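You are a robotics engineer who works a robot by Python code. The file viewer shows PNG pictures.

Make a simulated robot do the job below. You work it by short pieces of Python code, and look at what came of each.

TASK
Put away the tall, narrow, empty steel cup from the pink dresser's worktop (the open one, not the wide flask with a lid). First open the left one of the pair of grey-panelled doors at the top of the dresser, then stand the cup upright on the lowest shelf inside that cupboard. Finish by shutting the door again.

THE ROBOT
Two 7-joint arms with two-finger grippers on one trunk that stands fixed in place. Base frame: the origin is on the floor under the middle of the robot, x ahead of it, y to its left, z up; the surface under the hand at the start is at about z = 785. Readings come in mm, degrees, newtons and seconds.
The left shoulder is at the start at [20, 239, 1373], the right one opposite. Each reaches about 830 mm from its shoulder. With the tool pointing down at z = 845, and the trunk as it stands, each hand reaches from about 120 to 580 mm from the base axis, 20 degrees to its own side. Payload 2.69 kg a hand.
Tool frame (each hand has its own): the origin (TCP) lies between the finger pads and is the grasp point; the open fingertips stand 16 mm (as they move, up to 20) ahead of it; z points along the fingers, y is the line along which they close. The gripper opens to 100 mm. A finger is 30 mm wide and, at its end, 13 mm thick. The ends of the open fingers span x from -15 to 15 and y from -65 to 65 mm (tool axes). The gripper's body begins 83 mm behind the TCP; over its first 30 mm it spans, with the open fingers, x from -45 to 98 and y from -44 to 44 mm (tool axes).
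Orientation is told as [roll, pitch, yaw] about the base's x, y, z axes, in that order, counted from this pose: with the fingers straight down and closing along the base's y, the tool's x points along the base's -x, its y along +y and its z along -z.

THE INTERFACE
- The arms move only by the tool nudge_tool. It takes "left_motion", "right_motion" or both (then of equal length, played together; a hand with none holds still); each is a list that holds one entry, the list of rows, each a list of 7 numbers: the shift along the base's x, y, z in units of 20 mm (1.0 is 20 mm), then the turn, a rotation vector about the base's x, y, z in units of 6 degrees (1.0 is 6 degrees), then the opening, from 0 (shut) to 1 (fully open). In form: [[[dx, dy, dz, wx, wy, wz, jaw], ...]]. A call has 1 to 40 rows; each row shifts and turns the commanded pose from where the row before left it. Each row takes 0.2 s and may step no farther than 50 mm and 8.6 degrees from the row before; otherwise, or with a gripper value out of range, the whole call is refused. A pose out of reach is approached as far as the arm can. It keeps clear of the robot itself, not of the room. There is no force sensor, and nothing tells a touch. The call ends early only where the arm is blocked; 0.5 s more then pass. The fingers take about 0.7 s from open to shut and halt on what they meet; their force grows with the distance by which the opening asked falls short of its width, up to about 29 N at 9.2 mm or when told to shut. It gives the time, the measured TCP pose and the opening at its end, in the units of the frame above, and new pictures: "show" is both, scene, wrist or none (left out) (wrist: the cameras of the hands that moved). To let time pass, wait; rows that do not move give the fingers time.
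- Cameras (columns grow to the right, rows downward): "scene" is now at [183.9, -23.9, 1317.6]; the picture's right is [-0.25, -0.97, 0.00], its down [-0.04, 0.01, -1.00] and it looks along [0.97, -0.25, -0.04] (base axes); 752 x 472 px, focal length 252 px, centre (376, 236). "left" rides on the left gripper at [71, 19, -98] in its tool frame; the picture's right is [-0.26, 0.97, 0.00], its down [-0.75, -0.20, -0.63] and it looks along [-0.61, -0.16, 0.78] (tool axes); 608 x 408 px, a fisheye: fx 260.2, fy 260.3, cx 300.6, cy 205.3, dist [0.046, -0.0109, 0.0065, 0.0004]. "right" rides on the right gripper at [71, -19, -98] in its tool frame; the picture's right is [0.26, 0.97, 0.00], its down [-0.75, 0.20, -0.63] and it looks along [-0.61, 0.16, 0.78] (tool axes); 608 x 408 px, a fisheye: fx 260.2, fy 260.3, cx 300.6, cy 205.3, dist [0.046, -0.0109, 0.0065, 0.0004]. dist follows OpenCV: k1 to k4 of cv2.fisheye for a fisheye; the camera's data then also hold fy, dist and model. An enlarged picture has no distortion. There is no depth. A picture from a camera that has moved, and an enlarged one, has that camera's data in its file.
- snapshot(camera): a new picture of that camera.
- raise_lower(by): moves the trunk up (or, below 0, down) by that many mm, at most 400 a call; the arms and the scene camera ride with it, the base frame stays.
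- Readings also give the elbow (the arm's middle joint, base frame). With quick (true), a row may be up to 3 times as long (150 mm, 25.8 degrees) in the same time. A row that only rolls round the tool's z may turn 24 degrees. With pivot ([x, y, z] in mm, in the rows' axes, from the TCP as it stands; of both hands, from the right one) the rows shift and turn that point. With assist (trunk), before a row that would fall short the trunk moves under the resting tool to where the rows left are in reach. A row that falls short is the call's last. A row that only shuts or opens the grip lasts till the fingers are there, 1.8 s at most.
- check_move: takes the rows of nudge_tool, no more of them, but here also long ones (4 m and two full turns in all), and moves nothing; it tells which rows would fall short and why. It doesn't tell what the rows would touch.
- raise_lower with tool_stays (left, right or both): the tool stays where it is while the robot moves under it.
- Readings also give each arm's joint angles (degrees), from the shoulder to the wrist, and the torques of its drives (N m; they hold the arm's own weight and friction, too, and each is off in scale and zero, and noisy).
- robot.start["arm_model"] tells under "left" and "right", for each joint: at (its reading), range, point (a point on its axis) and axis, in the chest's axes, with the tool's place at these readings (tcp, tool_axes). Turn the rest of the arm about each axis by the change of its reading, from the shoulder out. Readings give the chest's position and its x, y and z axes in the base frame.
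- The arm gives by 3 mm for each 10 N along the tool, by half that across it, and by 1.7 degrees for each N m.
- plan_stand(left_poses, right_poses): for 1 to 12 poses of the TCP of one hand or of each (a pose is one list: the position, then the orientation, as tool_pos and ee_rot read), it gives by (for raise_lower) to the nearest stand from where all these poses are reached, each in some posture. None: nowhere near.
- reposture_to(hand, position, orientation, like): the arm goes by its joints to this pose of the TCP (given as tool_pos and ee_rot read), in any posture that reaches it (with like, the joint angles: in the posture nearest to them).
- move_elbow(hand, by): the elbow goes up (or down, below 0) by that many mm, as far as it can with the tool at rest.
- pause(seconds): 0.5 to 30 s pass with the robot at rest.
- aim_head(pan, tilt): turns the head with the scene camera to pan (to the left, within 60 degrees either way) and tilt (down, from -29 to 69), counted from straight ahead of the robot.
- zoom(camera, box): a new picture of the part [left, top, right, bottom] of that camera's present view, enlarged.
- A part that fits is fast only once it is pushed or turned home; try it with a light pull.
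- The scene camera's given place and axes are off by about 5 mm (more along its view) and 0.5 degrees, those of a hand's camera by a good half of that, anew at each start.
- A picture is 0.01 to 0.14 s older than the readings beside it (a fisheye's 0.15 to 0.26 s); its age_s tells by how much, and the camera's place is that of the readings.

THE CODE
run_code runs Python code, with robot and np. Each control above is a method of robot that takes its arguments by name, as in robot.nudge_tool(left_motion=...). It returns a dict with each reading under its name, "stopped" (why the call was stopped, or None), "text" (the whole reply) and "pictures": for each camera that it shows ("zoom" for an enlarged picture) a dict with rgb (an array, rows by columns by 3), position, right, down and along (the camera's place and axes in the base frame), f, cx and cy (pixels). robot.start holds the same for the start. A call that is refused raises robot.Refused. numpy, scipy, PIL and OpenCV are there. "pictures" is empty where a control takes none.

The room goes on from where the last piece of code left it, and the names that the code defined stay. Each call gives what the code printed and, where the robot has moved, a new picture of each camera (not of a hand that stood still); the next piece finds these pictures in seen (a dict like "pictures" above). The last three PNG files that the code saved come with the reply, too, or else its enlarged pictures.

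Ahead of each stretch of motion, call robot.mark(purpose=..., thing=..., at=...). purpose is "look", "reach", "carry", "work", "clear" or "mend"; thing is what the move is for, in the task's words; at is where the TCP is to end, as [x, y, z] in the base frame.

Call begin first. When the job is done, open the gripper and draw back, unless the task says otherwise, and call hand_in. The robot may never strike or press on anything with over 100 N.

Request:
begin()

```text
The code runs in /workdir/runs/start0.
time: 0.0
left_tool_pos: [361.8, 47.5, 1601.4]
left_ee_rot: [0.2, 0.0, 0.1]
left_finger_gap: 99.9
left_joint angles: [162.5, 1.7, 51.4, 57.4, -16.6, -111.4, 43.6]
left_joint torques: [9.67, 3.78, 2.67, -4.58, 0.03, 0.01, -0.05]
left_elbow: [135.7, 224.7, 1674.6]
right_tool_pos: [449.6, -391.2, 1526.8]
right_ee_rot: [0.1, 0.1, 0.0]
right_finger_gap: 100.0
right_joint angles: [157.9, 0.6, -32.5, 61.2, 11.9, -98.7, -28.7]
right_joint torques: [13.24, -3.21, -1.45, -6.43, -0.04, -0.07, 0.03]
right_elbow: [166.0, -261.3, 1662.2]
trunk travel left (down, up): [-600.0, 90.0]
chest position: [22.6, -0.1, 1372.1]
chest axes: [[0.9999, 0.0, -0.0173], [0.0, 1.0, 0.0], [0.0173, 0.0, 0.9999]]
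head pan, tilt: [-14.6, 1.5]
at 0 s; pictures: scene, right, left
```

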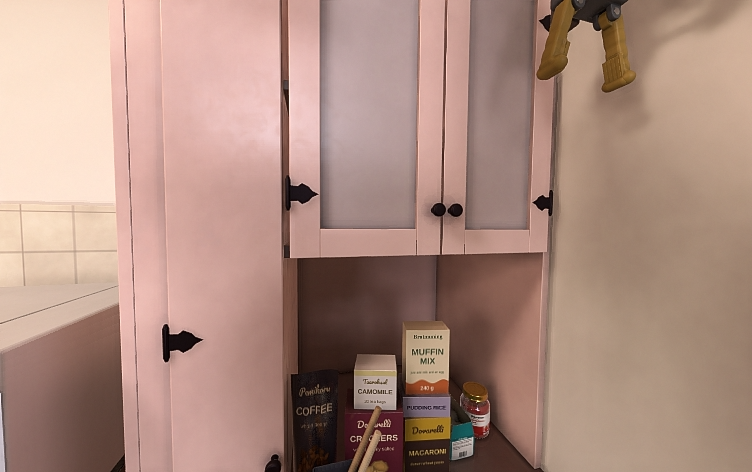

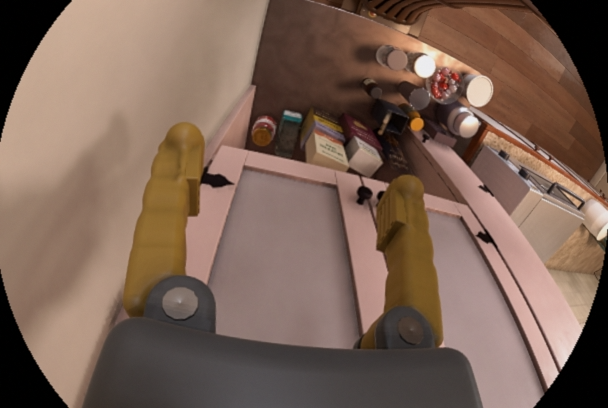

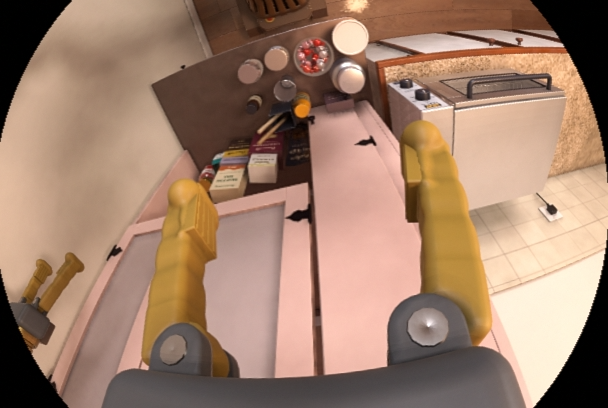

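```python
import json
st=robot.start
print({k:v for k,v in st.items() if k not in('pictures','text')})
for k,p in st['pictures'].items():
    print(k,{a:b for a,b in p.items() if a!='rgb'})
from PIL import Image
S0=st['pictures']
robot.mark(purpose="look",thing="steel cup on the worktop",at=[361.8,47.5,1601.4])
r=robot.aim_head(pan=-10,tilt=42)
print(r['text'])
S1=r['pictures']['scene']
print({a:b for a,b in S1.items() if a!='rgb'})
```

```text
{'stopped': None, 'time': 0.0, 'left_tool_pos': [361.8, 47.5, 1601.4], 'left_ee_rot': [0.2, 0.0, 0.1], 'left_finger_gap': 99.9, 'left_joint angles': [162.5, 1.7, 51.4, 57.4, -16.6, -111.4, 43.6], 'left_joint torques': [9.67, 3.78, 2.67, -4.58, 0.03, 0.01, -0.05], 'left_elbow': [135.7, 224.7, 1674.6], 'right_tool_pos': [449.6, -391.2, 1526.8], 'right_ee_rot': [0.1, 0.1, 0.0], 'right_finger_gap': 100.0, 'right_joint angles': [157.9, 0.6, -32.5, 61.2, 11.9, -98.7, -28.7], 'right_joint torques': [13.24, -3.21, -1.45, -6.43, -0.04, -0.07, 0.03], 'right_elbow': [166.0, -261.3, 1662.2], 'trunk travel left (down, up)': [-600.0, 90.0], 'chest position': [22.6, -0.1, 1372.1], 'chest axes': [[0.9999, 0.0, -0.0173], [0.0, 1.0, 0.0], [0.0173, 0.0, 0.9999]], 'head pan, tilt': [-14.6, 1.5], 'arm_model': {'left': {'at': [162.53, 1.67, 51.42, 57.39, -16.6, -111.38, 43.59], 'range': [[-66.0, 170.0], [-23.0, 147.0], [-147.0, 147.0], [2.0, 144.0], [-164.0, 164.0], [-115.0, 115.0], [-172.0, 172.0]], 'point': [[-3.7, 169.8, 0.4], [-3.7, 238.9, 0.4], [23.7, 241.7, 93.1], [105.6, 225.1, 304.8], [166.1, 177.1, 367.9], [300.0, 47.1, 446.0], [301.9, 47.2, 391.1]], 'axis': [[0.0, -1.0, 0.0], [-0.9589, 0.0, 0.2837], [-0.2836, -0.0291, -0.9585], [0.7445, 0.6233, -0.2392], [-0.662, 0.6425, -0.386], [-0.6886, -0.7247, -0.0253], [-0.0342, -0.0024, 0.9994]], 'slides':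 [False, False, False, False, False, False, False], 'tcp': [307.0, 47.6, 241.2], 'tool_axes': [[-0.9994, -0.0006, -0.0342], [-0.0007, 1.0, 0.0023], [0.0342, 0.0024, -0.9994]]}, 'right': {'at': [157.87, 0.55, -32.48, 61.21, 11.94, -98.66, -28.7], 'range': [[-66.0, 170.0], [-23.0, 147.0], [-147.0, 147.0], [2.0, 144.0], [-164.0, 164.0], [-115.0, 115.0], [-172.0, 172.0]], 'point': [[-3.7, -169.7, 0.4], [-3.7, -238.8, 0.4], [31.2, -239.7, 90.6], [135.8, -257.7, 291.9], [216.0, -295.6, 337.5], [390.4, -391.7, 373.6], [392.2, -391.6, 318.6]], 'axis': [[0.0, -1.0, 0.0], [0.9327, 0.0, -0.3607], [0.3607, -0.0096, 0.9326], [0.5037, 0.8436, -0.1862], [0.8616, -0.4752, 0.1783], [-0.48, -0.8771, -0.0177], [0.0332, 0.002, -0.9994]], 'slides': [False, False, False, False, False, False, False], 'tcp': [397.2, -391.3, 168.7], 'tool_axes': [[-0.9994, 0.0001, -0.0332], [0.0, 1.0, 0.002], [0.0332, 0.002, -0.9994]]}}}
scene {'position': array([ 183.9,  -23.9, 1317.6]), 'right': array([-0.2528, -0.9675,  0.0043]), 'down': array([-0.0434,  0.0069, -0.999 ]), 'along': array([ 0.9665, -0.2528, -0.0437]), 'f': 252.0, 'cx': 376.0, 'cy': 236.0, 'age_s': 0.04}
right {'position': array([ 379.8, -411. , 1624.9]), 'right': array([-2.567e-01,  9.665e-01,  1.000e-04]), 'down': array([0.7523, 0.1997, 0.6278]), 'along': array([ 0.6068,  0.1613, -0.7784]), 'f': 260.2, 'cx': 300.6, 'cy': 205.3, 'fy': 260.3, 'dist': array([ 0.046 , -0.0109,  0.0065,  0.0004]), 'model': 'fisheye', 'age_s': 0.178}
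left {'position': array([ 292.1,   65.6, 1700.6]), 'right': array([0.2575, 0.9663, 0.0024]), 'down': array([ 0.7505, -0.2015,  0.6295]), 'along': array([ 0.6086, -0.1603, -0.777 ]), 'f': 260.2, 'cx': 300.6, 'cy': 205.3, 'fy': 260.3, 'dist': array([ 0.046 , -0.0109,  0.0065,  0.0004]), 'model': 'fisheye', 'age_s': 0.189}
time: 1.5
left_tool_pos: [361.4, 47.7, 1601.0]
left_ee_rot: [0.3, 0.1, 0.1]
left_finger_gap: 99.9
left_joint angles: [162.6, 1.7, 51.4, 57.6, -16.6, -111.4, 43.6]
left_joint torques: [9.93, 4.07, 2.47, -4.96, 0.03, 0.0, 0.0]
left_elbow: [132.7, 223.8, 1674.0]
right_tool_pos: [449.9, -391.2, 1526.8]
right_ee_rot: [0.2, 0.2, 0.0]
right_finger_gap: 100.0
right_joint angles: [157.8, 0.6, -32.4, 61.0, 11.9, -98.8, -28.6]
right_joint torques: [13.35, -3.15, -1.48, -6.42, -0.04, -0.06, 0.03]
right_elbow: [166.0, -261.3, 1662.2]
trunk travel left (down, up): [-600.0, 90.0]
chest position: [22.6, -0.1, 1372.1]
chest axes: [[0.9999, 0.0, -0.0173], [0.0, 1.0, 0.0], [0.0173, 0.0, 0.9999]]
head pan, tilt: [-10.0, 41.9]
{'position': array([ 176.6,  -15.1, 1251.3]), 'right': array([-0.1738, -0.9848,  0.003 ]), 'down': array([-0.6709,  0.1162, -0.7324]), 'along': array([ 0.7209, -0.1292, -0.6808]), 'f': 252.0, 'cx': 376.0, 'cy': 236.0, 'age_s': 0.047}
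at 1 s; pictures: scene
```

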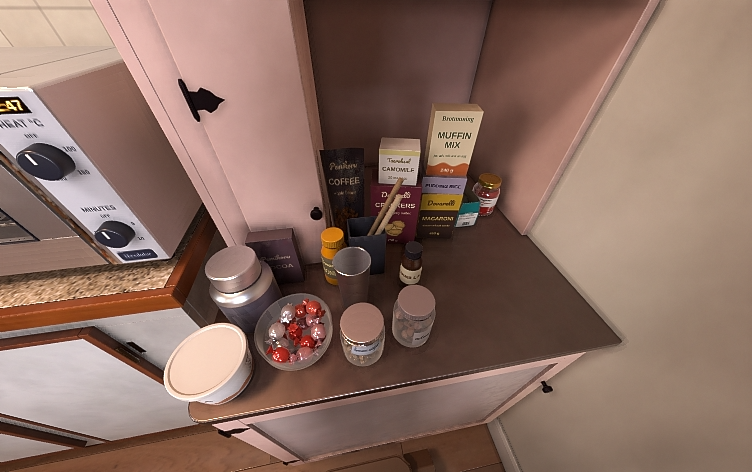

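```python
def save(p,name):
    Image.fromarray(p['rgb']).save(name)
def info(p): return {a:(np.round(b,4).tolist() if isinstance(b,np.ndarray) else b) for a,b in p.items() if a!='rgb'}
z=robot.zoom(camera='scene',box=[270,190,460,380])
Z1=z['pictures']['zoom']; print(info(Z1),Z1['rgb'].shape); save(Z1,'z1.png')
z=robot.zoom(camera='left',box=[220,20,380,160])
Z2=z['pictures']['zoom']; print(info(Z2),Z2['rgb'].shape); save(Z2,'z2.png')
z=robot.zoom(camera='right',box=[345,30,485,160])
Z3=z['pictures']['zoom']; print(info(Z3),Z3['rgb'].shape); save(Z3,'z3.png')
```

```text
{'position': [176.6, -15.1, 1251.3], 'right': [-0.1738, -0.9848, 0.003], 'down': [-0.6709, 0.1162, -0.7324], 'along': [0.7209, -0.1292, -0.6808], 'f': 626.0, 'cx': 403.3, 'cy': 114.3, 'age_s': 0.047} (472, 752, 3)
{'position': [291.8, 65.7, 1700.3], 'right': [0.2575, 0.9663, 0.0033], 'down': [0.7512, -0.2023, 0.6284], 'along': [0.6078, -0.1594, -0.7779], 'f': 811.0, 'cx': 306.1, 'cy': 727.1, 'age_s': 0.196} (608, 608, 3)
{'position': [380.2, -411.1, 1624.9], 'right': [-0.2564, 0.9666, 0.0012], 'down': [0.7533, 0.199, 0.6269], 'along': [0.6057, 0.1617, -0.7792], 'f': 737.3, 'cx': -128.2, 'cy': 718.9, 'age_s': 0.185} (608, 608, 3)
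at 1 s; pictures: z1.png, z2.png, z3.png
```

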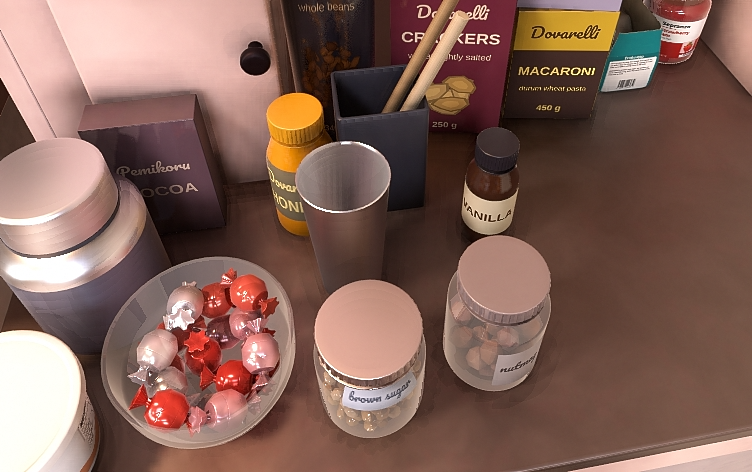

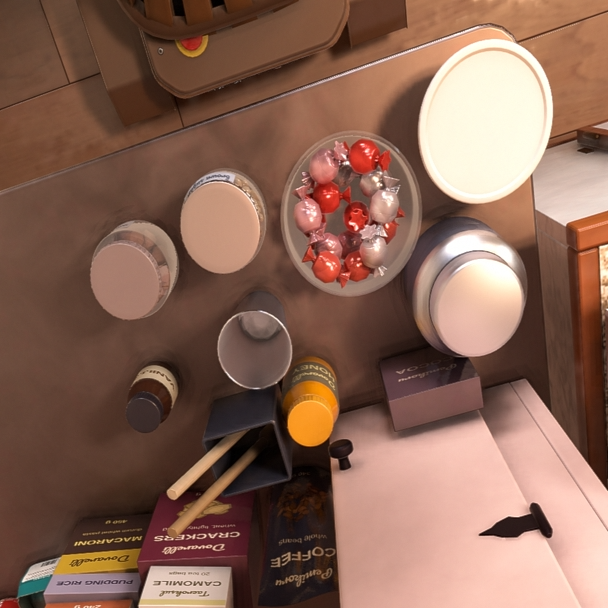

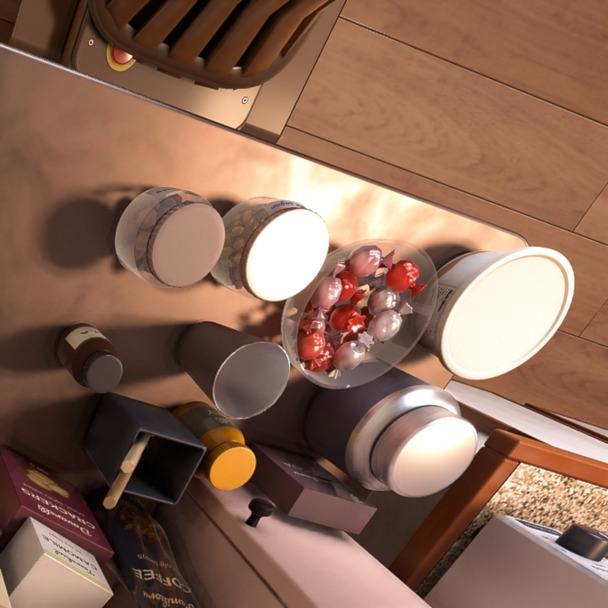

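```python
import cv2
def ray(p,u,v):
    if p.get('model')=='fisheye':
        K=np.array([[p['f'],0,p['cx']],[0,p['fy'],p['cy']],[0,0,1.]])
        x,y=cv2.fisheye.undistortPoints(np.array([[[u,v]]],float),K,np.array(p['dist'],float)).ravel()
    else:
        x=(u-p['cx'])/p['f']; y=(v-p['cy'])/p['f']
    d=np.array(p['along'])+x*np.array(p['right'])+y*np.array(p['down'])
    return np.array(p['position'],float), d/np.linalg.norm(d)
def tri(*obs):
    A=np.zeros((3,3));b=np.zeros(3);rs=[]
    for p,u,v in obs:
        o,d=ray(p,u,v);M=np.eye(3)-np.outer(d,d);A+=M;b+=M@o;rs.append((o,M))
    X=np.linalg.solve(A,b)
    return np.round(X,1),[round(float(np.linalg.norm(M@(X-o))),1) for o,M in rs]
def onz(p,u,v,z):
    o,d=ray(p,u,v); return np.round(o+d*(z-o[2])/d[2],1)
def proj(p,X):
    X=np.atleast_2d(np.array(X,float))-np.array(p['position'])
    c=np.stack([X@np.array(p['right']),X@np.array(p['down']),X@np.array(p['along'])],1)
    if p.get('model')=='fisheye':
        r=np.hypot(c[:,0],c[:,1]);th=np.arctan2(r,c[:,2]);k=p['dist']
        td=th*(1+k[0]*th**2+k[1]*th**4+k[2]*th**6+k[3]*th**8)
        return np.stack([p['cx']+p['f']*td*c[:,0]/np.maximum(r,1e-9),p['cy']+p['fy']*td*c[:,1]/np.maximum(r,1e-9)],1)
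    return np.stack([p['cx']+p['f']*c[:,0]/c[:,2],p['cy']+p['f']*c[:,1]/c[:,2]],1)
print('cup rim',tri((Z1,343,177),(Z2,254.5,349),(Z3,251,380)))
print('sugar lid',tri((Z1,369,328),(Z2,220,227),(Z3,287,254)))
print('nutmeg lid',tri((Z1,504,273),(Z2,127,281),(Z3,188,244)))
print('vanilla cap',tri((Z1,498,142),(Z2,143,415),(Z3,104,373)))
print('honey cap',tri((Z1,294,111),(Z2,310,424),(Z3,233,467)))
print('flask cap',tri((Z1,44,181),(Z2,481,307),(Z3,430,456)))
print('small knob',tri((Z1,256,60),(Z2,341,449),(Z3,262,507)))
print('spoon1 tip',tri((Z1,462,16),(Z2,174,493),(Z3,127,467)))
robot.mark(purpose="look",thing="left grey-panelled door",at=[361.8,47.5,1601.4])
r=robot.aim_head(pan=-18,tilt=-5)
S2=r['pictures']['scene'];print(info(S2)); save(S2,'s2.png')
z=robot.zoom(camera='scene',box=[250,160,560,320])
Z4=z['pictures']['zoom']; print(info(Z4)); save(Z4,'z4.png')
z=robot.zoom(camera='right',box=[180,130,520,280])
Z5=z['pictures']['zoom']; print(info(Z5)); save(Z5,'z5.png')
```

```text
cup rim (array([468.6, -28.2, 916.1]), [5.4, 1.3, 6.1])
sugar lid (array([375.5, -32.9, 871.3]), [6.1, 1.1, 6.4])
nutmeg lid (array([ 391.6, -125.9,  885.4]), [5.7, 2.0, 6.7])
vanilla cap (array([ 501.4, -153. ,  896.6]), [5.4, 1.5, 6.6])
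honey cap (array([545.1,   2.4, 914.2]), [5.8, 2.4, 7.9])
flask cap (array([483.4, 168.9, 931.1]), [6.5, 4.1, 8.7])
small knob (array([561.9,  26.6, 955.1]), [5.1, 2.9, 7.2])
spoon1 tip (array([ 551.8, -129.3,  984.2]), [4.8, 2.2, 6.1])
{'position': [179.5, -28.3, 1328.2], 'right': [-0.3102, -0.9507, 0.0053], 'down': [0.0658, -0.0271, -0.9975], 'along': [0.9484, -0.309, 0.071], 'f': 252.0, 'cx': 376.0, 'cy': 236.0, 'age_s': 0.034}
{'position': [179.5, -28.3, 1328.2], 'right': [-0.3102, -0.9507, 0.0053], 'down': [0.0658, -0.0271, -0.9975], 'along': [0.9484, -0.309, 0.071], 'f': 611.3, 'cx': 305.7, 'cy': 226.3, 'age_s': 0.034}
{'position': [380.2, -411.0, 1625.0], 'right': [-0.2565, 0.9666, 0.0012], 'down': [0.7533, 0.1991, 0.6269], 'along': [0.6057, 0.1617, -0.7792], 'f': 376.0, 'cx': 190.9, 'cy': 304.4, 'age_s': 0.172}
at 3 s; pictures: scene, s2.png, z4.png, z5.png
```

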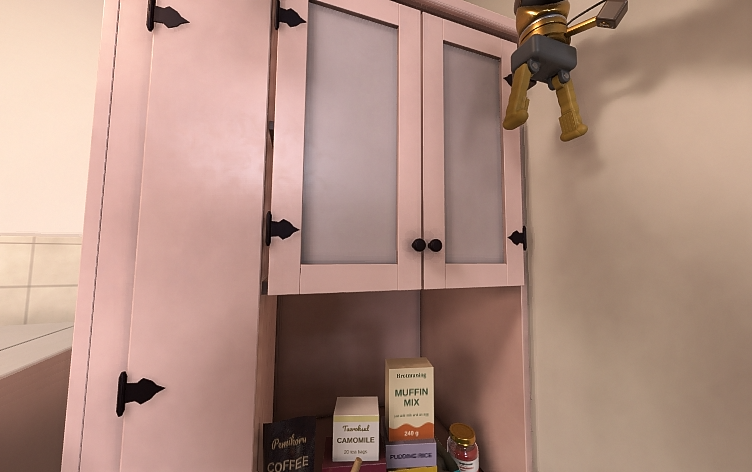

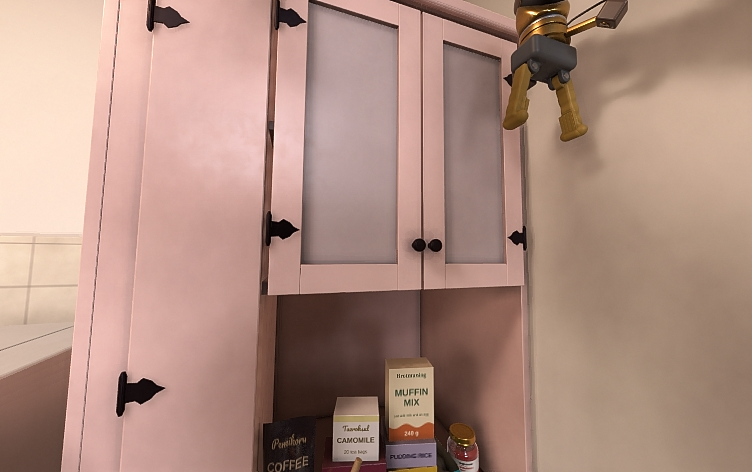

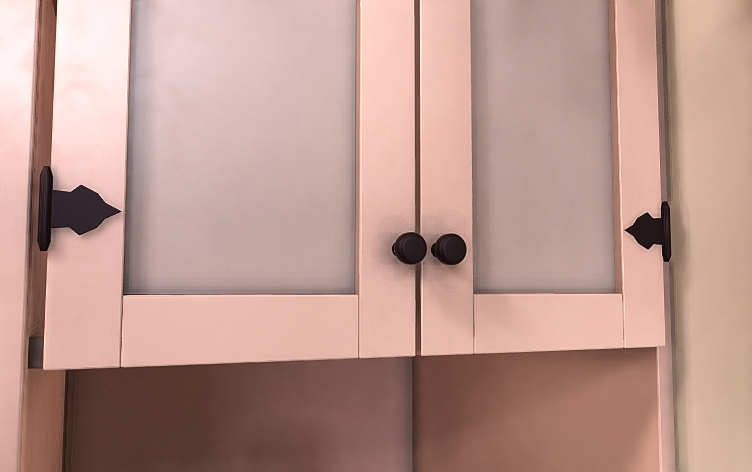

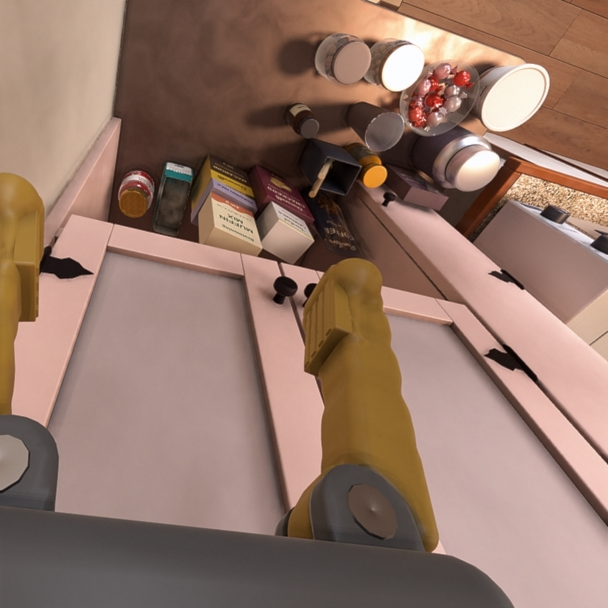

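```python
z=robot.zoom(camera='left',box=[220,150,360,290])
Z6=z['pictures']['zoom']; print(info(Z6)); save(Z6,'z6.png')
z=robot.zoom(camera='right',box=[320,150,420,250])
Z7=z['pictures']['zoom']; print(info(Z7)); save(Z7,'z7.png')
z=robot.zoom(camera='right',box=[430,170,520,260])
Z8=z['pictures']['zoom']; print(info(Z8)); save(Z8,'z8.png')
```

```text
{'position': [291.8, 65.7, 1700.3], 'right': [0.2575, 0.9663, 0.0031], 'down': [0.7512, -0.2022, 0.6284], 'along': [0.6078, -0.1595, -0.7779], 'f': 1069.7, 'cx': 352.1, 'cy': 237.3, 'age_s': 0.183}
{'position': [380.2, -411.0, 1625.0], 'right': [-0.2565, 0.9666, 0.0012], 'down': [0.7533, 0.1991, 0.6269], 'along': [0.6057, 0.1617, -0.7792], 'f': 1441.5, 'cx': -107.5, 'cy': 336.3, 'age_s': 0.172}
{'position': [380.2, -411.0, 1625.0], 'right': [-0.2565, 0.9666, 0.0012], 'down': [0.7533, 0.1991, 0.6269], 'along': [0.6057, 0.1617, -0.7792], 'f': 1096.2, 'cx': -588.4, 'cy': 250.0, 'age_s': 0.172}
at 3 s; pictures: z6.png, z7.png, z8.png
```

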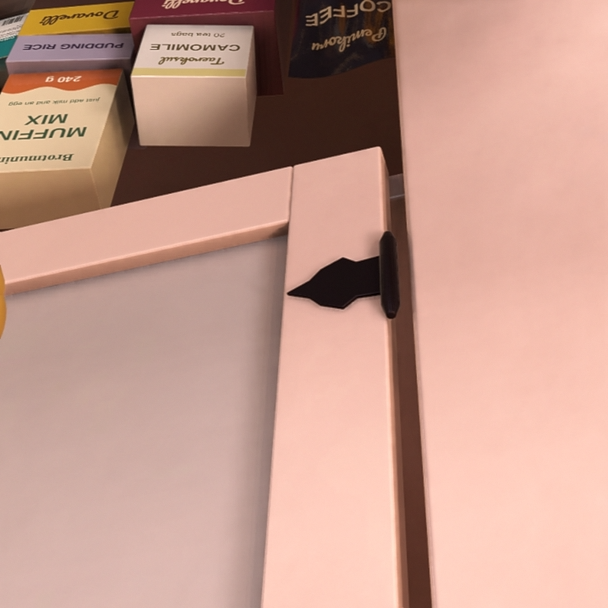

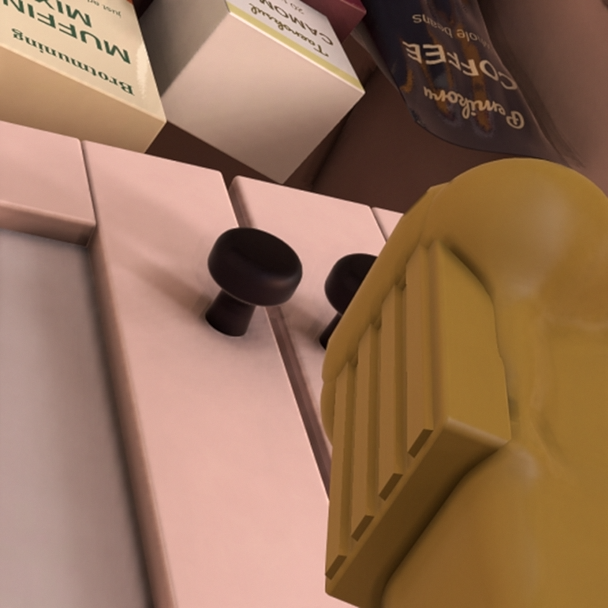

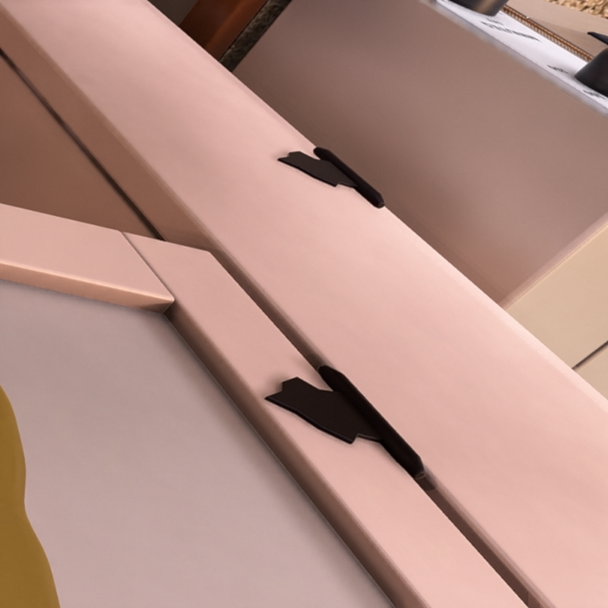

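```python
z=robot.zoom(camera='scene',box=[230,200,370,310])
Z9=z['pictures']['zoom']; print(info(Z9)); save(Z9,'z9.png')
z=robot.zoom(camera='scene',box=[370,215,510,305])
Z10=z['pictures']['zoom']; print(info(Z10)); save(Z10,'z10.png')
z=robot.zoom(camera='scene',box=[230,0,530,190])
Z11=z['pictures']['zoom']; print(info(Z11)); save(Z11,'z11.png')
```

```text
{'position': [179.5, -28.3, 1328.2], 'right': [-0.3102, -0.9507, 0.0053], 'down': [0.0658, -0.0271, -0.9975], 'along': [0.9484, -0.309, 0.071], 'f': 1081.3, 'cx': 702.1, 'cy': 154.5, 'age_s': 0.034}
{'position': [179.5, -28.3, 1328.2], 'right': [-0.3102, -0.9507, 0.0053], 'down': [0.0658, -0.0271, -0.9975], 'along': [0.9484, -0.309, 0.071], 'f': 1321.6, 'cx': 40.4, 'cy': 110.1, 'age_s': 0.034}
{'position': [179.5, -28.3, 1328.2], 'right': [-0.3102, -0.9507, 0.0053], 'down': [0.0658, -0.0271, -0.9975], 'along': [0.9484, -0.309, 0.071], 'f': 626.0, 'cx': 366.1, 'cy': 586.3, 'age_s': 0.034}
at 3 s; pictures: z9.png, z10.png, z11.png
```

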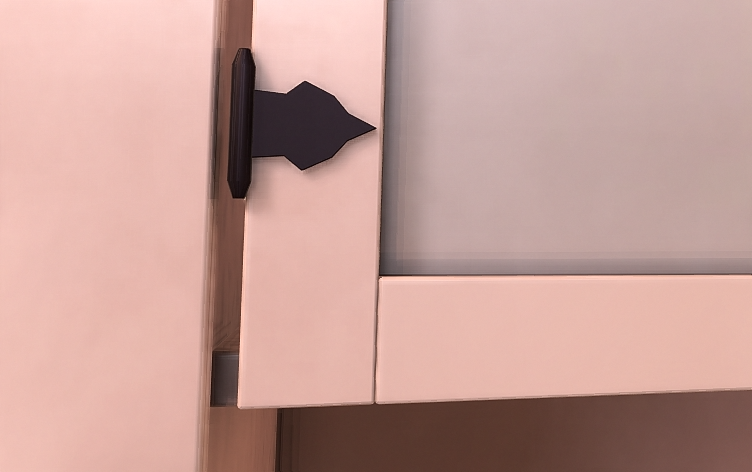

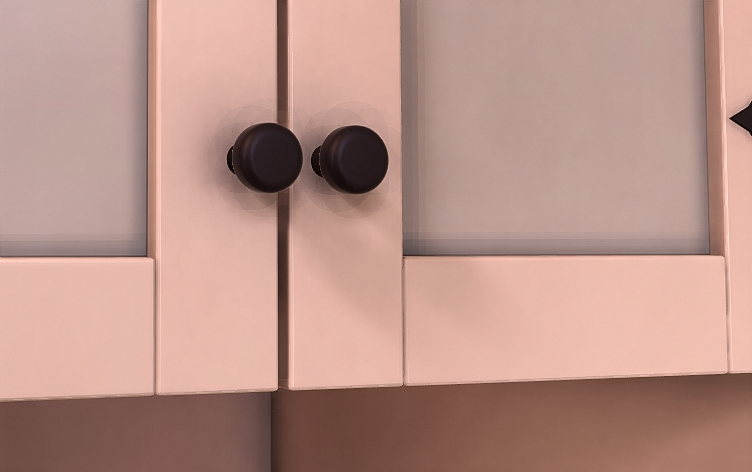

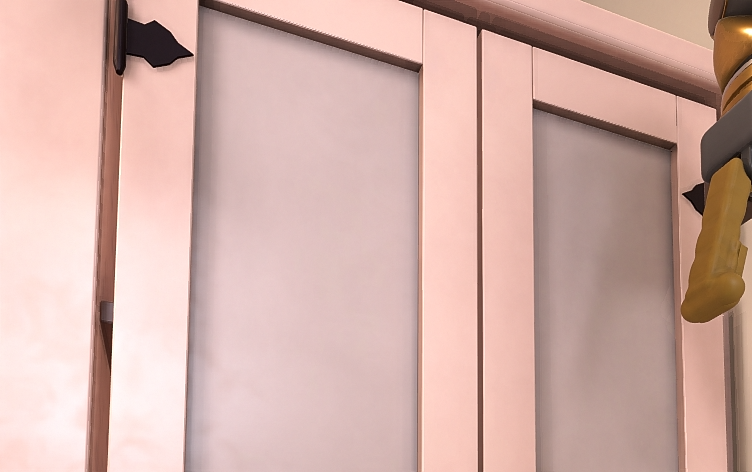

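```python
from scipy.optimize import least_squares
from scipy.spatial.transform import Rotation as Rot
OBS={
'cup':[('s',Z1,343,177),('l',Z2,254.5,349),('r',Z3,251,380)],
'sugar':[('s',Z1,369,328),('l',Z2,220,227),('r',Z3,287,254)],
'nutmeg':[('s',Z1,504,273),('l',Z2,127,281),('r',Z3,188,244)],
'vanilla':[('s',Z1,498,142),('l',Z2,143,415),('r',Z3,104,373)],
'honey':[('s',Z1,294,111),('l',Z2,310,424),('r',Z3,233,467)],
'spoon':[('s',Z1,462,16),('l',Z2,174,493),('r',Z3,127,467)],
'hingetip':[('s',Z9,376,128),('l',Z6,287,293),('r',Z8,265,398)],
'doorBL':[('s',Z9,238,407),('l',Z6,380,148),('r',Z8,210,251)],
'jointL':[('s',Z9,375,403),('l',Z6,293,167),('r',Z8,122,232)],
'innerL':[('s',Z9,379,277),('l',Z6,289,222),('r',Z8,174,301)],
'pinB':[('s',Z9,238,198),('l',Z6,387,233),('r',Z8,325,369)],
'pinT':[('s',Z9,244,48),('l',Z6,391,315),('r',Z8,420,474)],
'rdoorBL':[('s',Z10,288,389),('r',Z7,220,172)],
'doorBR':[('s',Z10,277,389),('r',Z7,236,176)],
'jointRR':[('s',Z10,404,386),('r',Z7,82,140)],
'jointR':[('s',Z10,156,394),('r',Z7,372,207)],
'innerRR':[('s',Z10,404,257),('r',Z7,96,225)],
'knobR':[('s',Z10,357,159),('r',Z7,256,256)],
}
def corr(p,c):
    R=np.stack([p['right'],p['down'],p['along']],1).astype(float)
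    U,_,Vt=np.linalg.svd(R);R=U@Vt
    q=dict(p);R2=R@Rot.from_rotvec(np.radians(c[3:])).as_matrix()
    q['position']=np.array(p['position'])+R@c[:3];q['right'],q['down'],q['along']=R2.T
    return q
SIG={'s':np.array([4,4,6,.4,.4,.4]),'l':np.array([2.5,2.5,3.5,.25,.25,.25]),'r':np.array([2.5,2.5,3.5,.25,.25,.25])}
def bundle(OBS,extra=None,verbose=True):
    names=list(OBS)
    X0=np.array([tri(*[o[1:4] for o in OBS[n]])[0] for n in names])
    def unpack(x): return {k:x[6*i:6*i+6] for i,k in enumerate('slr')},dict(zip(names,x[18:].reshape(-1,3)))
    def res(x):
        C,P=unpack(x);out=[C[k]/SIG[k] for k in 'slr']
        for n in names:
            for k,p,u,v in OBS[n]:
                o,d=ray(corr(p,C[k]),u,v);e=P[n]-o
                out.append((e-d*(e@d))/0.8)
        if extra: out.append(extra(C,P))
        return np.concatenate(out)
    s=least_squares(res,np.r_[np.zeros(18),X0.ravel()],loss='soft_l1',f_scale=2)
    C,P=unpack(s.x)
    if verbose:
        for k in C: print(k,np.round(C[k],2))
        for n in names: print(n,np.round(P[n],1),tri(*[(corr(p,C[k]),u,v) for k,p,u,v in OBS[n]])[1])
    return C,P
C,P=bundle(OBS)
```

```text
s [ 2.54  4.48 -0.75 -0.22  0.14 -0.17]
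l [-0.87 -0.54  0.04  0.11 -0.09 -0.01]
r [ 1.47  2.52 -2.3  -0.14  0.07  0.12]
cup [466.6 -28.1 915.2] [0.3, 0.7, 0.8]
sugar [372.9 -32.9 872.4] [0.4, 0.5, 0.3]
nutmeg [ 388.9 -125.6  886.3] [0.5, 0.6, 0.5]
vanilla [ 499.2 -152.9  895.9] [0.2, 0.3, 0.2]
honey [543.8   2.6 912.2] [0.2, 0.8, 0.8]
spoon [ 550.3 -129.2  982.8] [0.7, 0.5, 0.5]
hingetip [ 579.8  -40.2 1358. ] [0.2, 0.3, 0.2]
doorBL [ 580.7    2.3 1261.4] [0.2, 0.5, 0.5]
jointL [ 580.9  -42.2 1261.3] [0.3, 0.2, 0.3]
innerL [ 581.9  -42.7 1304.9] [0.2, 0.0, 0.2]
pinB [ 579.1    4.6 1332.5] [0.2, 0.4, 0.5]
pinT [ 579.5    4.5 1384. ] [0.1, 0.2, 0.3]
rdoorBL [ 581.8 -252.5 1260. ] [0.4, 0.4]
doorBR [ 581.4 -247.8 1260.4] [0.0, 0.0]
jointRR [ 581.3 -297.  1259.8] [0.3, 0.3]
jointR [ 581.  -203.3 1260.6] [0.2, 0.2]
innerRR [ 581.5 -297.9 1304.5] [0.1, 0.1]
knobR [ 560.3 -266.9 1337.4] [0.6, 0.6]
at 3 s; pictures: none, as the robot has not moved
```

```python
def cs(p): return corr(p,C['s'])
def cl(p): return corr(p,C['l'])
def cr(p): return corr(p,C['r'])
def onx(p,u,v,x):
    o,d=ray(p,u,v); return np.round(o+d*(x-o[0])/d[0],1)
print('knobL face',onx(cs(Z10),272,157,560.3),'top',onx(cs(Z10),268,123,563),'bot',onx(cs(Z10),268,193,563))
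print('knobL left/right',onx(cs(Z10),233,158,566),onx(cs(Z10),302,158,562))
print('knobL stem left',onx(cs(Z10),226,159,581),'knobR stem left',onx(cs(Z10),311,160,581))
print('knobR stem base', onx(cr(Z7),228,322,581.3), onx(cr(Z7),206,316,581.3),onx(cr(Z7),248,330,581.3))
print('shelf edge top',onx(cs(Z9),225,352,599),'bot',onx(cs(Z9),225,405,599))
print('2nd shelf',onx(cs(Z11),106,302,599),onx(cs(Z11),106,321,599))
print('door top right',onx(cs(Z11),477,26,581))
print('tall door right edge',onx(cs(Z9),211,400,581),onx(cs(Z9),219,10,581))
print('right door BR',onx(cs(Z4),664,346,581))
# cup
for n,p,pts in [('s',cs(Z1),[(296,180),(390,175),(343,142),(343,212)]),('l',cl(Z2),[(218,349),(291,349),(254,310),(254,389)]),('r',cr(Z3),[(213,388),(289,372),(255,342),(247,418)])]:
    print(n,[onz(p,u,v,915.2)[:2].tolist() for u,v in pts])
print('cup base',onz(cr(Z3),177,345,785),onz(cr(Z3),200,322,785),onz(cl(Z2),262,291,785),onz(cs(Z1),322,287,785))
print('holder top',tri((cs(Z1),331,71),(cl(Z2),292,478),(cr(Z3),177,503)),tri((cs(Z1),336,116),(cl(Z2),277,422),(cr(Z3),206,444)),tri((cs(Z1),428,109),(cl(Z2),204,437),(cr(Z3),136,429)))
print('worktop edge',onz(cs(S1),620,343,785),onz(cs(S1),200,420,785),onz(cs(S1),524,235,785))
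z=robot.zoom(camera='right',box=[345,170,385,210])
Z12=z['pictures']['zoom']; print(info(Z12)); save(Z12,'z12.png')
z=robot.zoom(camera='scene',box=[400,230,460,260])
Z13=z['pictures']['zoom']; print(info(Z13)); save(Z13,'z13.png')
z=robot.zoom(camera='scene',box=[480,0,660,160])
Z14=z['pictures']['zoom']; print(info(Z14)); save(Z14,'z14.png')
```

```text
knobL face [ 560.3 -235.  1337.8] top [ 563. -235. 1349.] bot [ 563.  -234.9 1326.2]
knobL left/right [ 566.  -223.9 1337.5] [ 562.  -246.9 1337.8]
knobL stem left [ 581.  -228.8 1337.6] knobR stem left [ 581.  -261.1 1337.8]
knobR stem base [ 581.3 -265.7 1337.1] [ 581.3 -271.7 1336.5] [ 581.3 -260.5 1338.7]
shelf edge top [ 599.     8.6 1278.2] bot [ 599.     8.  1259.6]
2nd shelf [ 599.     7.9 1530.8] [ 599.     7.5 1518.3]
door top right [ 581.  -248.9 1786. ]
tall door right edge [ 581.    10.7 1264.2] [ 581.    12.9 1397.1]
right door BR [ 581.  -483.8 1259.7]
s [[468.9, 4.7], [462.5, -60.9], [500.4, -31.6], [435.4, -24.8]]
l [[457.5, -60.3], [474.6, 3.3], [435.4, -19.4], [499.1, -39.3]]
r [[482.3, -57.4], [452.6, 1.7], [438.7, -42.1], [497.8, -12.3]]
cup base [472.7 -52.3 785. ] [447.3 -40.4 785. ] [444.7 -20.4 785. ] [462.7  -2.3 785. ]
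holder top (array([592. , -29.9, 909.1]), [0.9, 1.3, 1.1]) (array([534.1, -29.7, 907.9]), [2.1, 2.5, 4.2]) (array([ 534.6, -102.9,  904.8]), [1.5, 2.7, 1.4])
worktop edge [ 296.4 -503.8  785. ] [304.3 225.8 785. ] [ 596.3 -503.4  785. ]
{'position': [380.2, -411.0, 1625.0], 'right': [-0.2565, 0.9666, 0.0012], 'down': [0.7533, 0.1991, 0.6269], 'along': [0.6057, 0.1617, -0.7792], 'f': 2268.1, 'cx': -273.0, 'cy': 442.1, 'age_s': 0.172}
{'position': [179.5, -28.3, 1328.2], 'right': [-0.3102, -0.9507, 0.0053], 'down': [0.0658, -0.0271, -0.9975], 'along': [0.9484, -0.309, 0.071], 'f': 3158.5, 'cx': -300.8, 'cy': 123.2, 'age_s': 0.034}
{'position': [179.5, -28.3, 1328.2], 'right': [-0.3102, -0.9507, 0.0053], 'down': [0.0658, -0.0271, -0.9975], 'along': [0.9484, -0.309, 0.071], 'f': 743.4, 'cx': -196.3, 'cy': 696.2, 'age_s': 0.034}
at 3 s; pictures: z12.png, z13.png, z14.png
```

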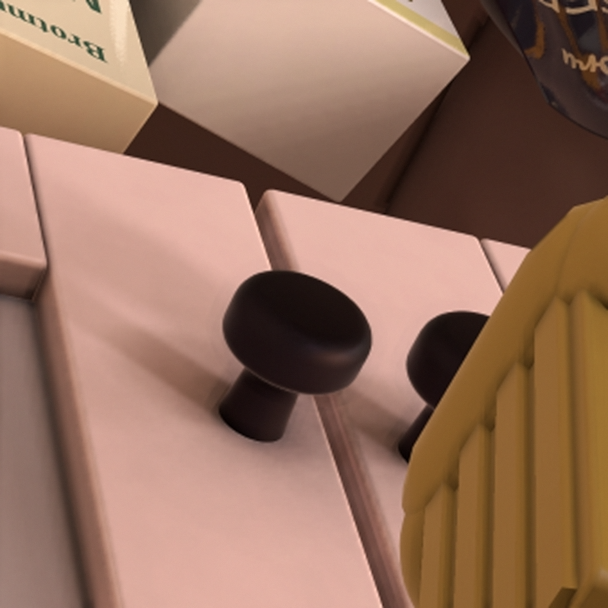

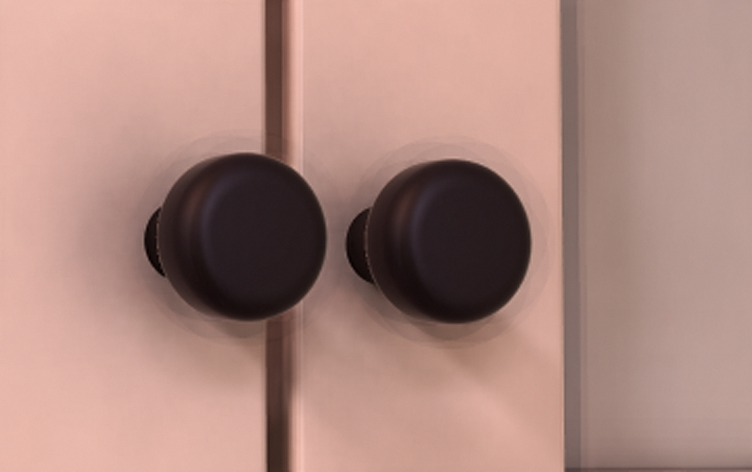

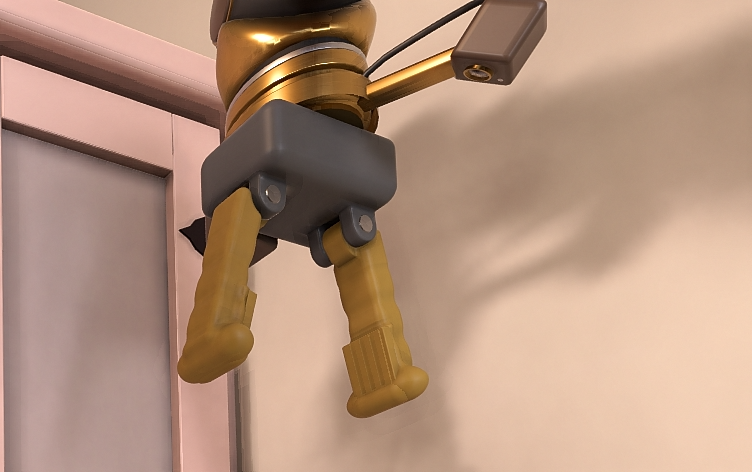

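```python
z=robot.zoom(camera='right',box=[110,110,260,260])
Z15=z['pictures']['zoom']; print(info(Z15)); save(Z15,'z15.png')
z=robot.zoom(camera='right',box=[340,160,470,290])
Z16=z['pictures']['zoom']; print(info(Z16)); save(Z16,'z16.png')
z=robot.zoom(camera='scene',box=[490,55,610,150])
Z17=z['pictures']['zoom']; print(info(Z17)); save(Z17,'z17.png')
```

```text
{'position': [380.2, -411.0, 1625.0], 'right': [-0.2565, 0.9666, 0.0012], 'down': [0.7533, 0.1991, 0.6269], 'along': [0.6057, 0.1617, -0.7792], 'f': 800.4, 'cx': 733.9, 'cy': 385.5, 'age_s': 0.172}
{'position': [380.2, -411.0, 1625.0], 'right': [-0.2565, 0.9666, 0.0012], 'down': [0.7533, 0.1991, 0.6269], 'along': [0.6057, 0.1617, -0.7792], 'f': 980.5, 'cx': -149.9, 'cy': 213.1, 'age_s': 0.172}
{'position': [179.5, -28.3, 1328.2], 'right': [-0.3102, -0.9507, 0.0053], 'down': [0.0658, -0.0271, -0.9975], 'along': [0.9484, -0.309, 0.071], 'f': 1252.1, 'cx': -488.5, 'cy': 899.3, 'age_s': 0.034}
at 3 s; pictures: z15.png, z16.png, z17.png
```

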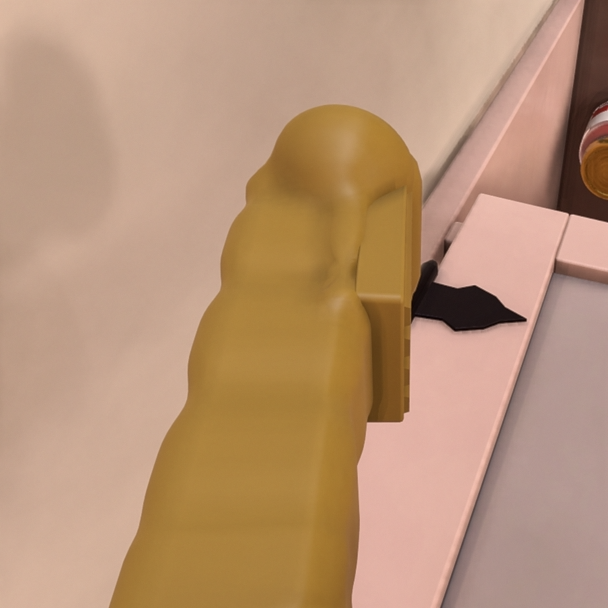

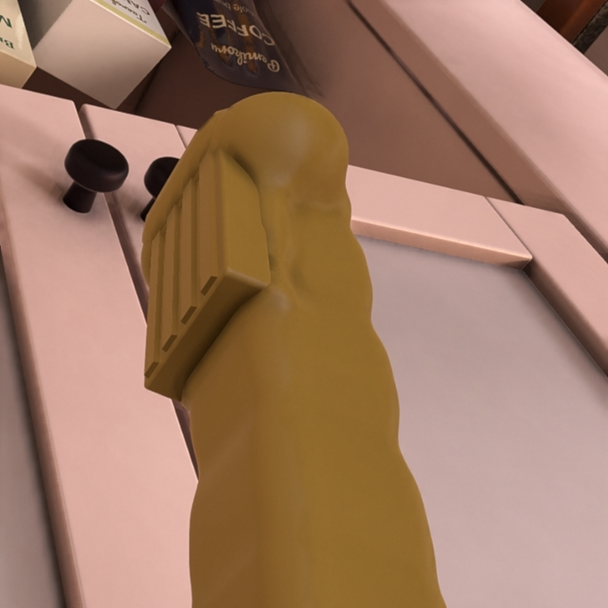

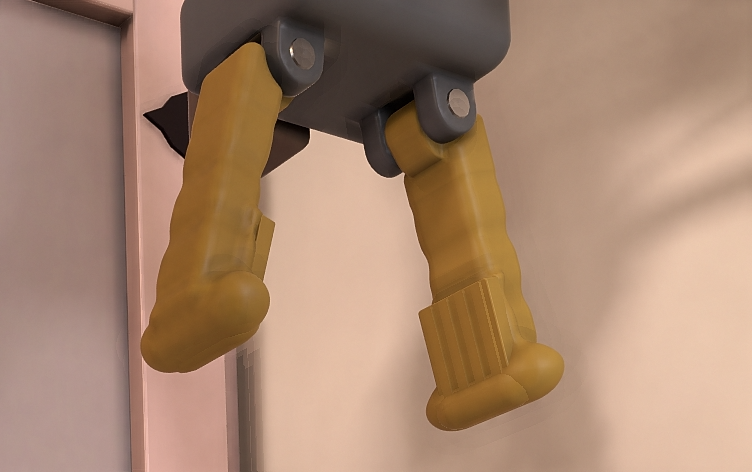

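```python
R0=np.diag([-1.,1,-1])
def RT(rpy): return Rot.from_euler('xyz',rpy,degrees=True).as_matrix()@R0
def rpy_of(R): return Rot.from_matrix(R@R0.T).as_euler('xyz',degrees=True)
tp=np.array([449.9,-391.2,1526.8]);TR=RT([0.2,0.2,0])
def totool(p,tp,TR,mirror=False):
    q=dict(p);M=np.diag([1,-1 if mirror else 1,1])
    q['position']=M@TR.T@(np.array(p['position'])-tp)
    for k in('right','down','along'): q[k]=M@TR.T@np.array(p[k])
    return q
for nm,f in (('raw',lambda p:p),('cor',cr)):
    A=totool(f(Z15),tp,TR,True);B=totool(f(Z16),tp,TR)
    print(nm,'pad rear near',tri((A,402,296),(B,226,271)))
    print('pad rear far',tri((A,403,421),(B,145,386)))
    print('pad front near',tri((A,406,187),(B,219,150)))
    print('ball',tri((A,338,165),(B,292,145)))
    A=totool(f(S0['right']),tp,TR,True);B=totool(f(S0['right']),tp,TR)
    print('pivot',tri((A,179,303),(B,411,330)))
Sx=totool(cs(Z17),tp,TR);A=totool(cr(Z15),tp,TR)
print('pad rear near',tri((Sx,484,280),(A,402,296)),'far',tri((Sx,419,312),(A,403,421)),'front near',tri((Sx,507,368),(A,406,187)),'ball',tri((Sx,538,368),(A,338,165)))
B=totool(cr(S0['right']),tp,TR)
print('pivots',tri((Sx,458,102),(B,179,303)),tri((Sx,302,53),(B,411,330)))
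Sy=totool(cs(Z14),tp,TR)
print('lens',proj(Sy,[71,-19,-98]))
def ony(p,u,v,y):
    o,d=ray(p,u,v); return np.round(o+d*(y-o[1])/d[1],1)
print([ony(Sy,u,v,y) for u,v,y in[(478,73,-19),(510,82,-19),(546,30,-19),(546,3,-19),(452,52,0),(487,0,0),(500,58,-5)]])
```

```text
raw pad rear near (array([ 0.4, 48.6, -4.7]), [0.1, 0.1])
pad rear far (array([-22.6,  48.2,  -5. ]), [0.2, 0.2])
pad front near (array([ 0. , 57.6, 25.8]), [0.0, 0.0])
ball (array([ 3.1, 67.5, 24.6]), [1.1, 1.1])
pivot (array([  2.6,  36.3, -65. ]), [0.2, 0.2])
cor pad rear near (array([  6.5,  44.2, -16.8]), [0.2, 0.2])
pad rear far (array([-14.6,  43.9, -17. ]), [0.0, 0.0])
pad front near (array([ 6.4, 52. , 10.3]), [0.1, 0.1])
ball (array([ 9.2, 61.1,  9.3]), [0.9, 0.9])
pivot (array([  8. ,  33.3, -71.3]), [0.0, 0.0])
pad rear near (array([  8.1, -43.6, -18.5]), [0.1, 0.1]) far (array([-12.3, -43.4, -18.9]), [0.3, 0.3]) front near (array([  8. , -51.7,   8.5]), [0.4, 0.4]) ball (array([  9.9, -61.3,   7.9]), [1.1, 1.1])
pivots (array([ 10.3, -32.6, -72.5]), [0.1, 0.1]) (array([ 10.1,  31.6, -72.3]), [0.1, 0.1])
lens [[482.50941617  69.50631146]]
[array([ 69.3, -19. , -97.9]), array([ 80.3, -19. , -83.7]), array([ 93.2, -19. , -95. ]), array([  93.7,  -19. , -106.5]), array([  70.6,    0. , -100.6]), array([  83.9,    0. , -111.2]), array([ 84.6,  -5. , -86.2])]
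at 3 s; pictures: none, as the robot has not moved
```

```python
from scipy.spatial.transform import Slerp
def frame(z,x):
    z=np.array(z,float);z/=np.linalg.norm(z);x=np.array(x,float);x-=z*(x@z);x/=np.linalg.norm(x)
    return np.stack([x,np.cross(z,x),z],1)
def Rz(a): return Rot.from_euler('z',a,degrees=True).as_matrix()
def Ry(a): return Rot.from_euler('y',a,degrees=True).as_matrix()
def Rx(a): return Rot.from_euler('x',a,degrees=True).as_matrix()
def rows_from(p0,R0_,poses):
    rows=[];p=np.array(p0,float);R=R0_
    for q,Q,j in poses:
        w=np.degrees(Rot.from_matrix(Q@R.T).as_rotvec())
        rows.append([*((np.array(q)-p)/20).tolist(),*(w/6).tolist(),float(j)]);p=np.array(q,float);R=Q
    return rows
def line(p0,Ra,p1,Rb,n,j0,j1=None,ease=True):
    sl=Slerp([0,1],Rot.from_matrix([Ra,Rb]));out=[]
    if j1 is None:j1=j0
    for i in range(1,n+1):
        s=i/n
        if ease: s=0.5*s+0.5*(3*s*s-2*s**3)
        out.append((np.array(p0)*(1-s)+np.array(p1)*s,sl(s).as_matrix(),j0+(j1-j0)*s))
    return out
LAST=r
def cur(h,r=None):
    r=r or LAST
    return np.array(r[h+'_tool_pos'],float),RT(r[h+'_ee_rot'])
pL,RL=cur('left');print(pL)
for sx in (1,-1):
  for yaw in (0,-15,-30):
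    Rk=Rz(yaw)@frame([1,0,0],[0,sx,0])
    K=np.array([564.5,-235,1337.6]);pk=K-6*Rk[:,2]
    pre=pk-60*Rk[:,2]
    poses=line(pL,RL,pre,Rk,22,1,.5)+line(pre,Rk,pk,Rk,3,.5)
    c=robot.check_move(left_motion=[rows_from(pL,RL,poses)])
    print(sx,yaw,c['text'],[k for k in c])
    print(robot.plan_stand(left_poses=[[*pk.tolist(),*rpy_of(Rk).tolist()]])['text'])
```

```text
[ 361.4   47.7 1601. ]
1 0 left hand would fall short: row 12, 13, 14, 15, 16, 17, 18, 19, 20, 21, 22, 23, 24, 25 (row 12: the arm would meet the robot's body; short by 9.0 mm and 3.0 degrees; no clear posture reaches the last pose from here; it does with the tool turned by [0.0, -21.0, -21.0] degrees about the base axes; with assist the robot looks for a place from which the rows are in reach) ['stopped', 'text', 'left hand would fall short', 'pictures']
by: None
1 -15 left hand would fall short: row 24, 25 (row 24: the arm would meet the robot's body; short by 25.0 mm and 0.0 degrees; the last pose is in reach with the trunk moved by 50.0 mm; with assist the robot looks for a place from which the rows are in reach) ['stopped', 'text', 'left hand would fall short', 'pictures']
by: None
1 -30 left hand would fall short: row 22, 24, 25 (row 22: the arm would meet the robot's body; short by 8.0 mm and 3.0 degrees; another posture of the arm reaches the last pose; with assist the robot looks for a place from which the rows are in reach) ['stopped', 'text', 'left hand would fall short', 'pictures']
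by: 0.0
-1 0 left hand would fall short: row 19, 20, 21, 22 (row 19: joint 5, 7 at its end (1 is at the shoulder); short by 15.0 mm and 5.0 degrees; no clear posture reaches the last pose from here; it does with the tool turned by [0.0, 0.0, -15.0] degrees about the base axes; with assist the robot looks for a place from which the rows are in reach) ['stopped', 'text', 'left hand would fall short', 'pictures']
by: None
-1 -15 left hand would fall short: row 19, 20, 21, 22 (row 19: joint 5, 7 at its end (1 is at the shoulder); short by 12.0 mm and 4.0 degrees; another posture of the arm reaches the last pose; with assist the robot looks for a place from which the rows are in reach) ['stopped', 'text', 'left hand would fall short', 'pictures']
by: 0.0
-1 -30 every row is in reach ['stopped', 'text', 'every row is in reach', 'pictures']
by: 0.0
at 3 s; pictures: scene
```

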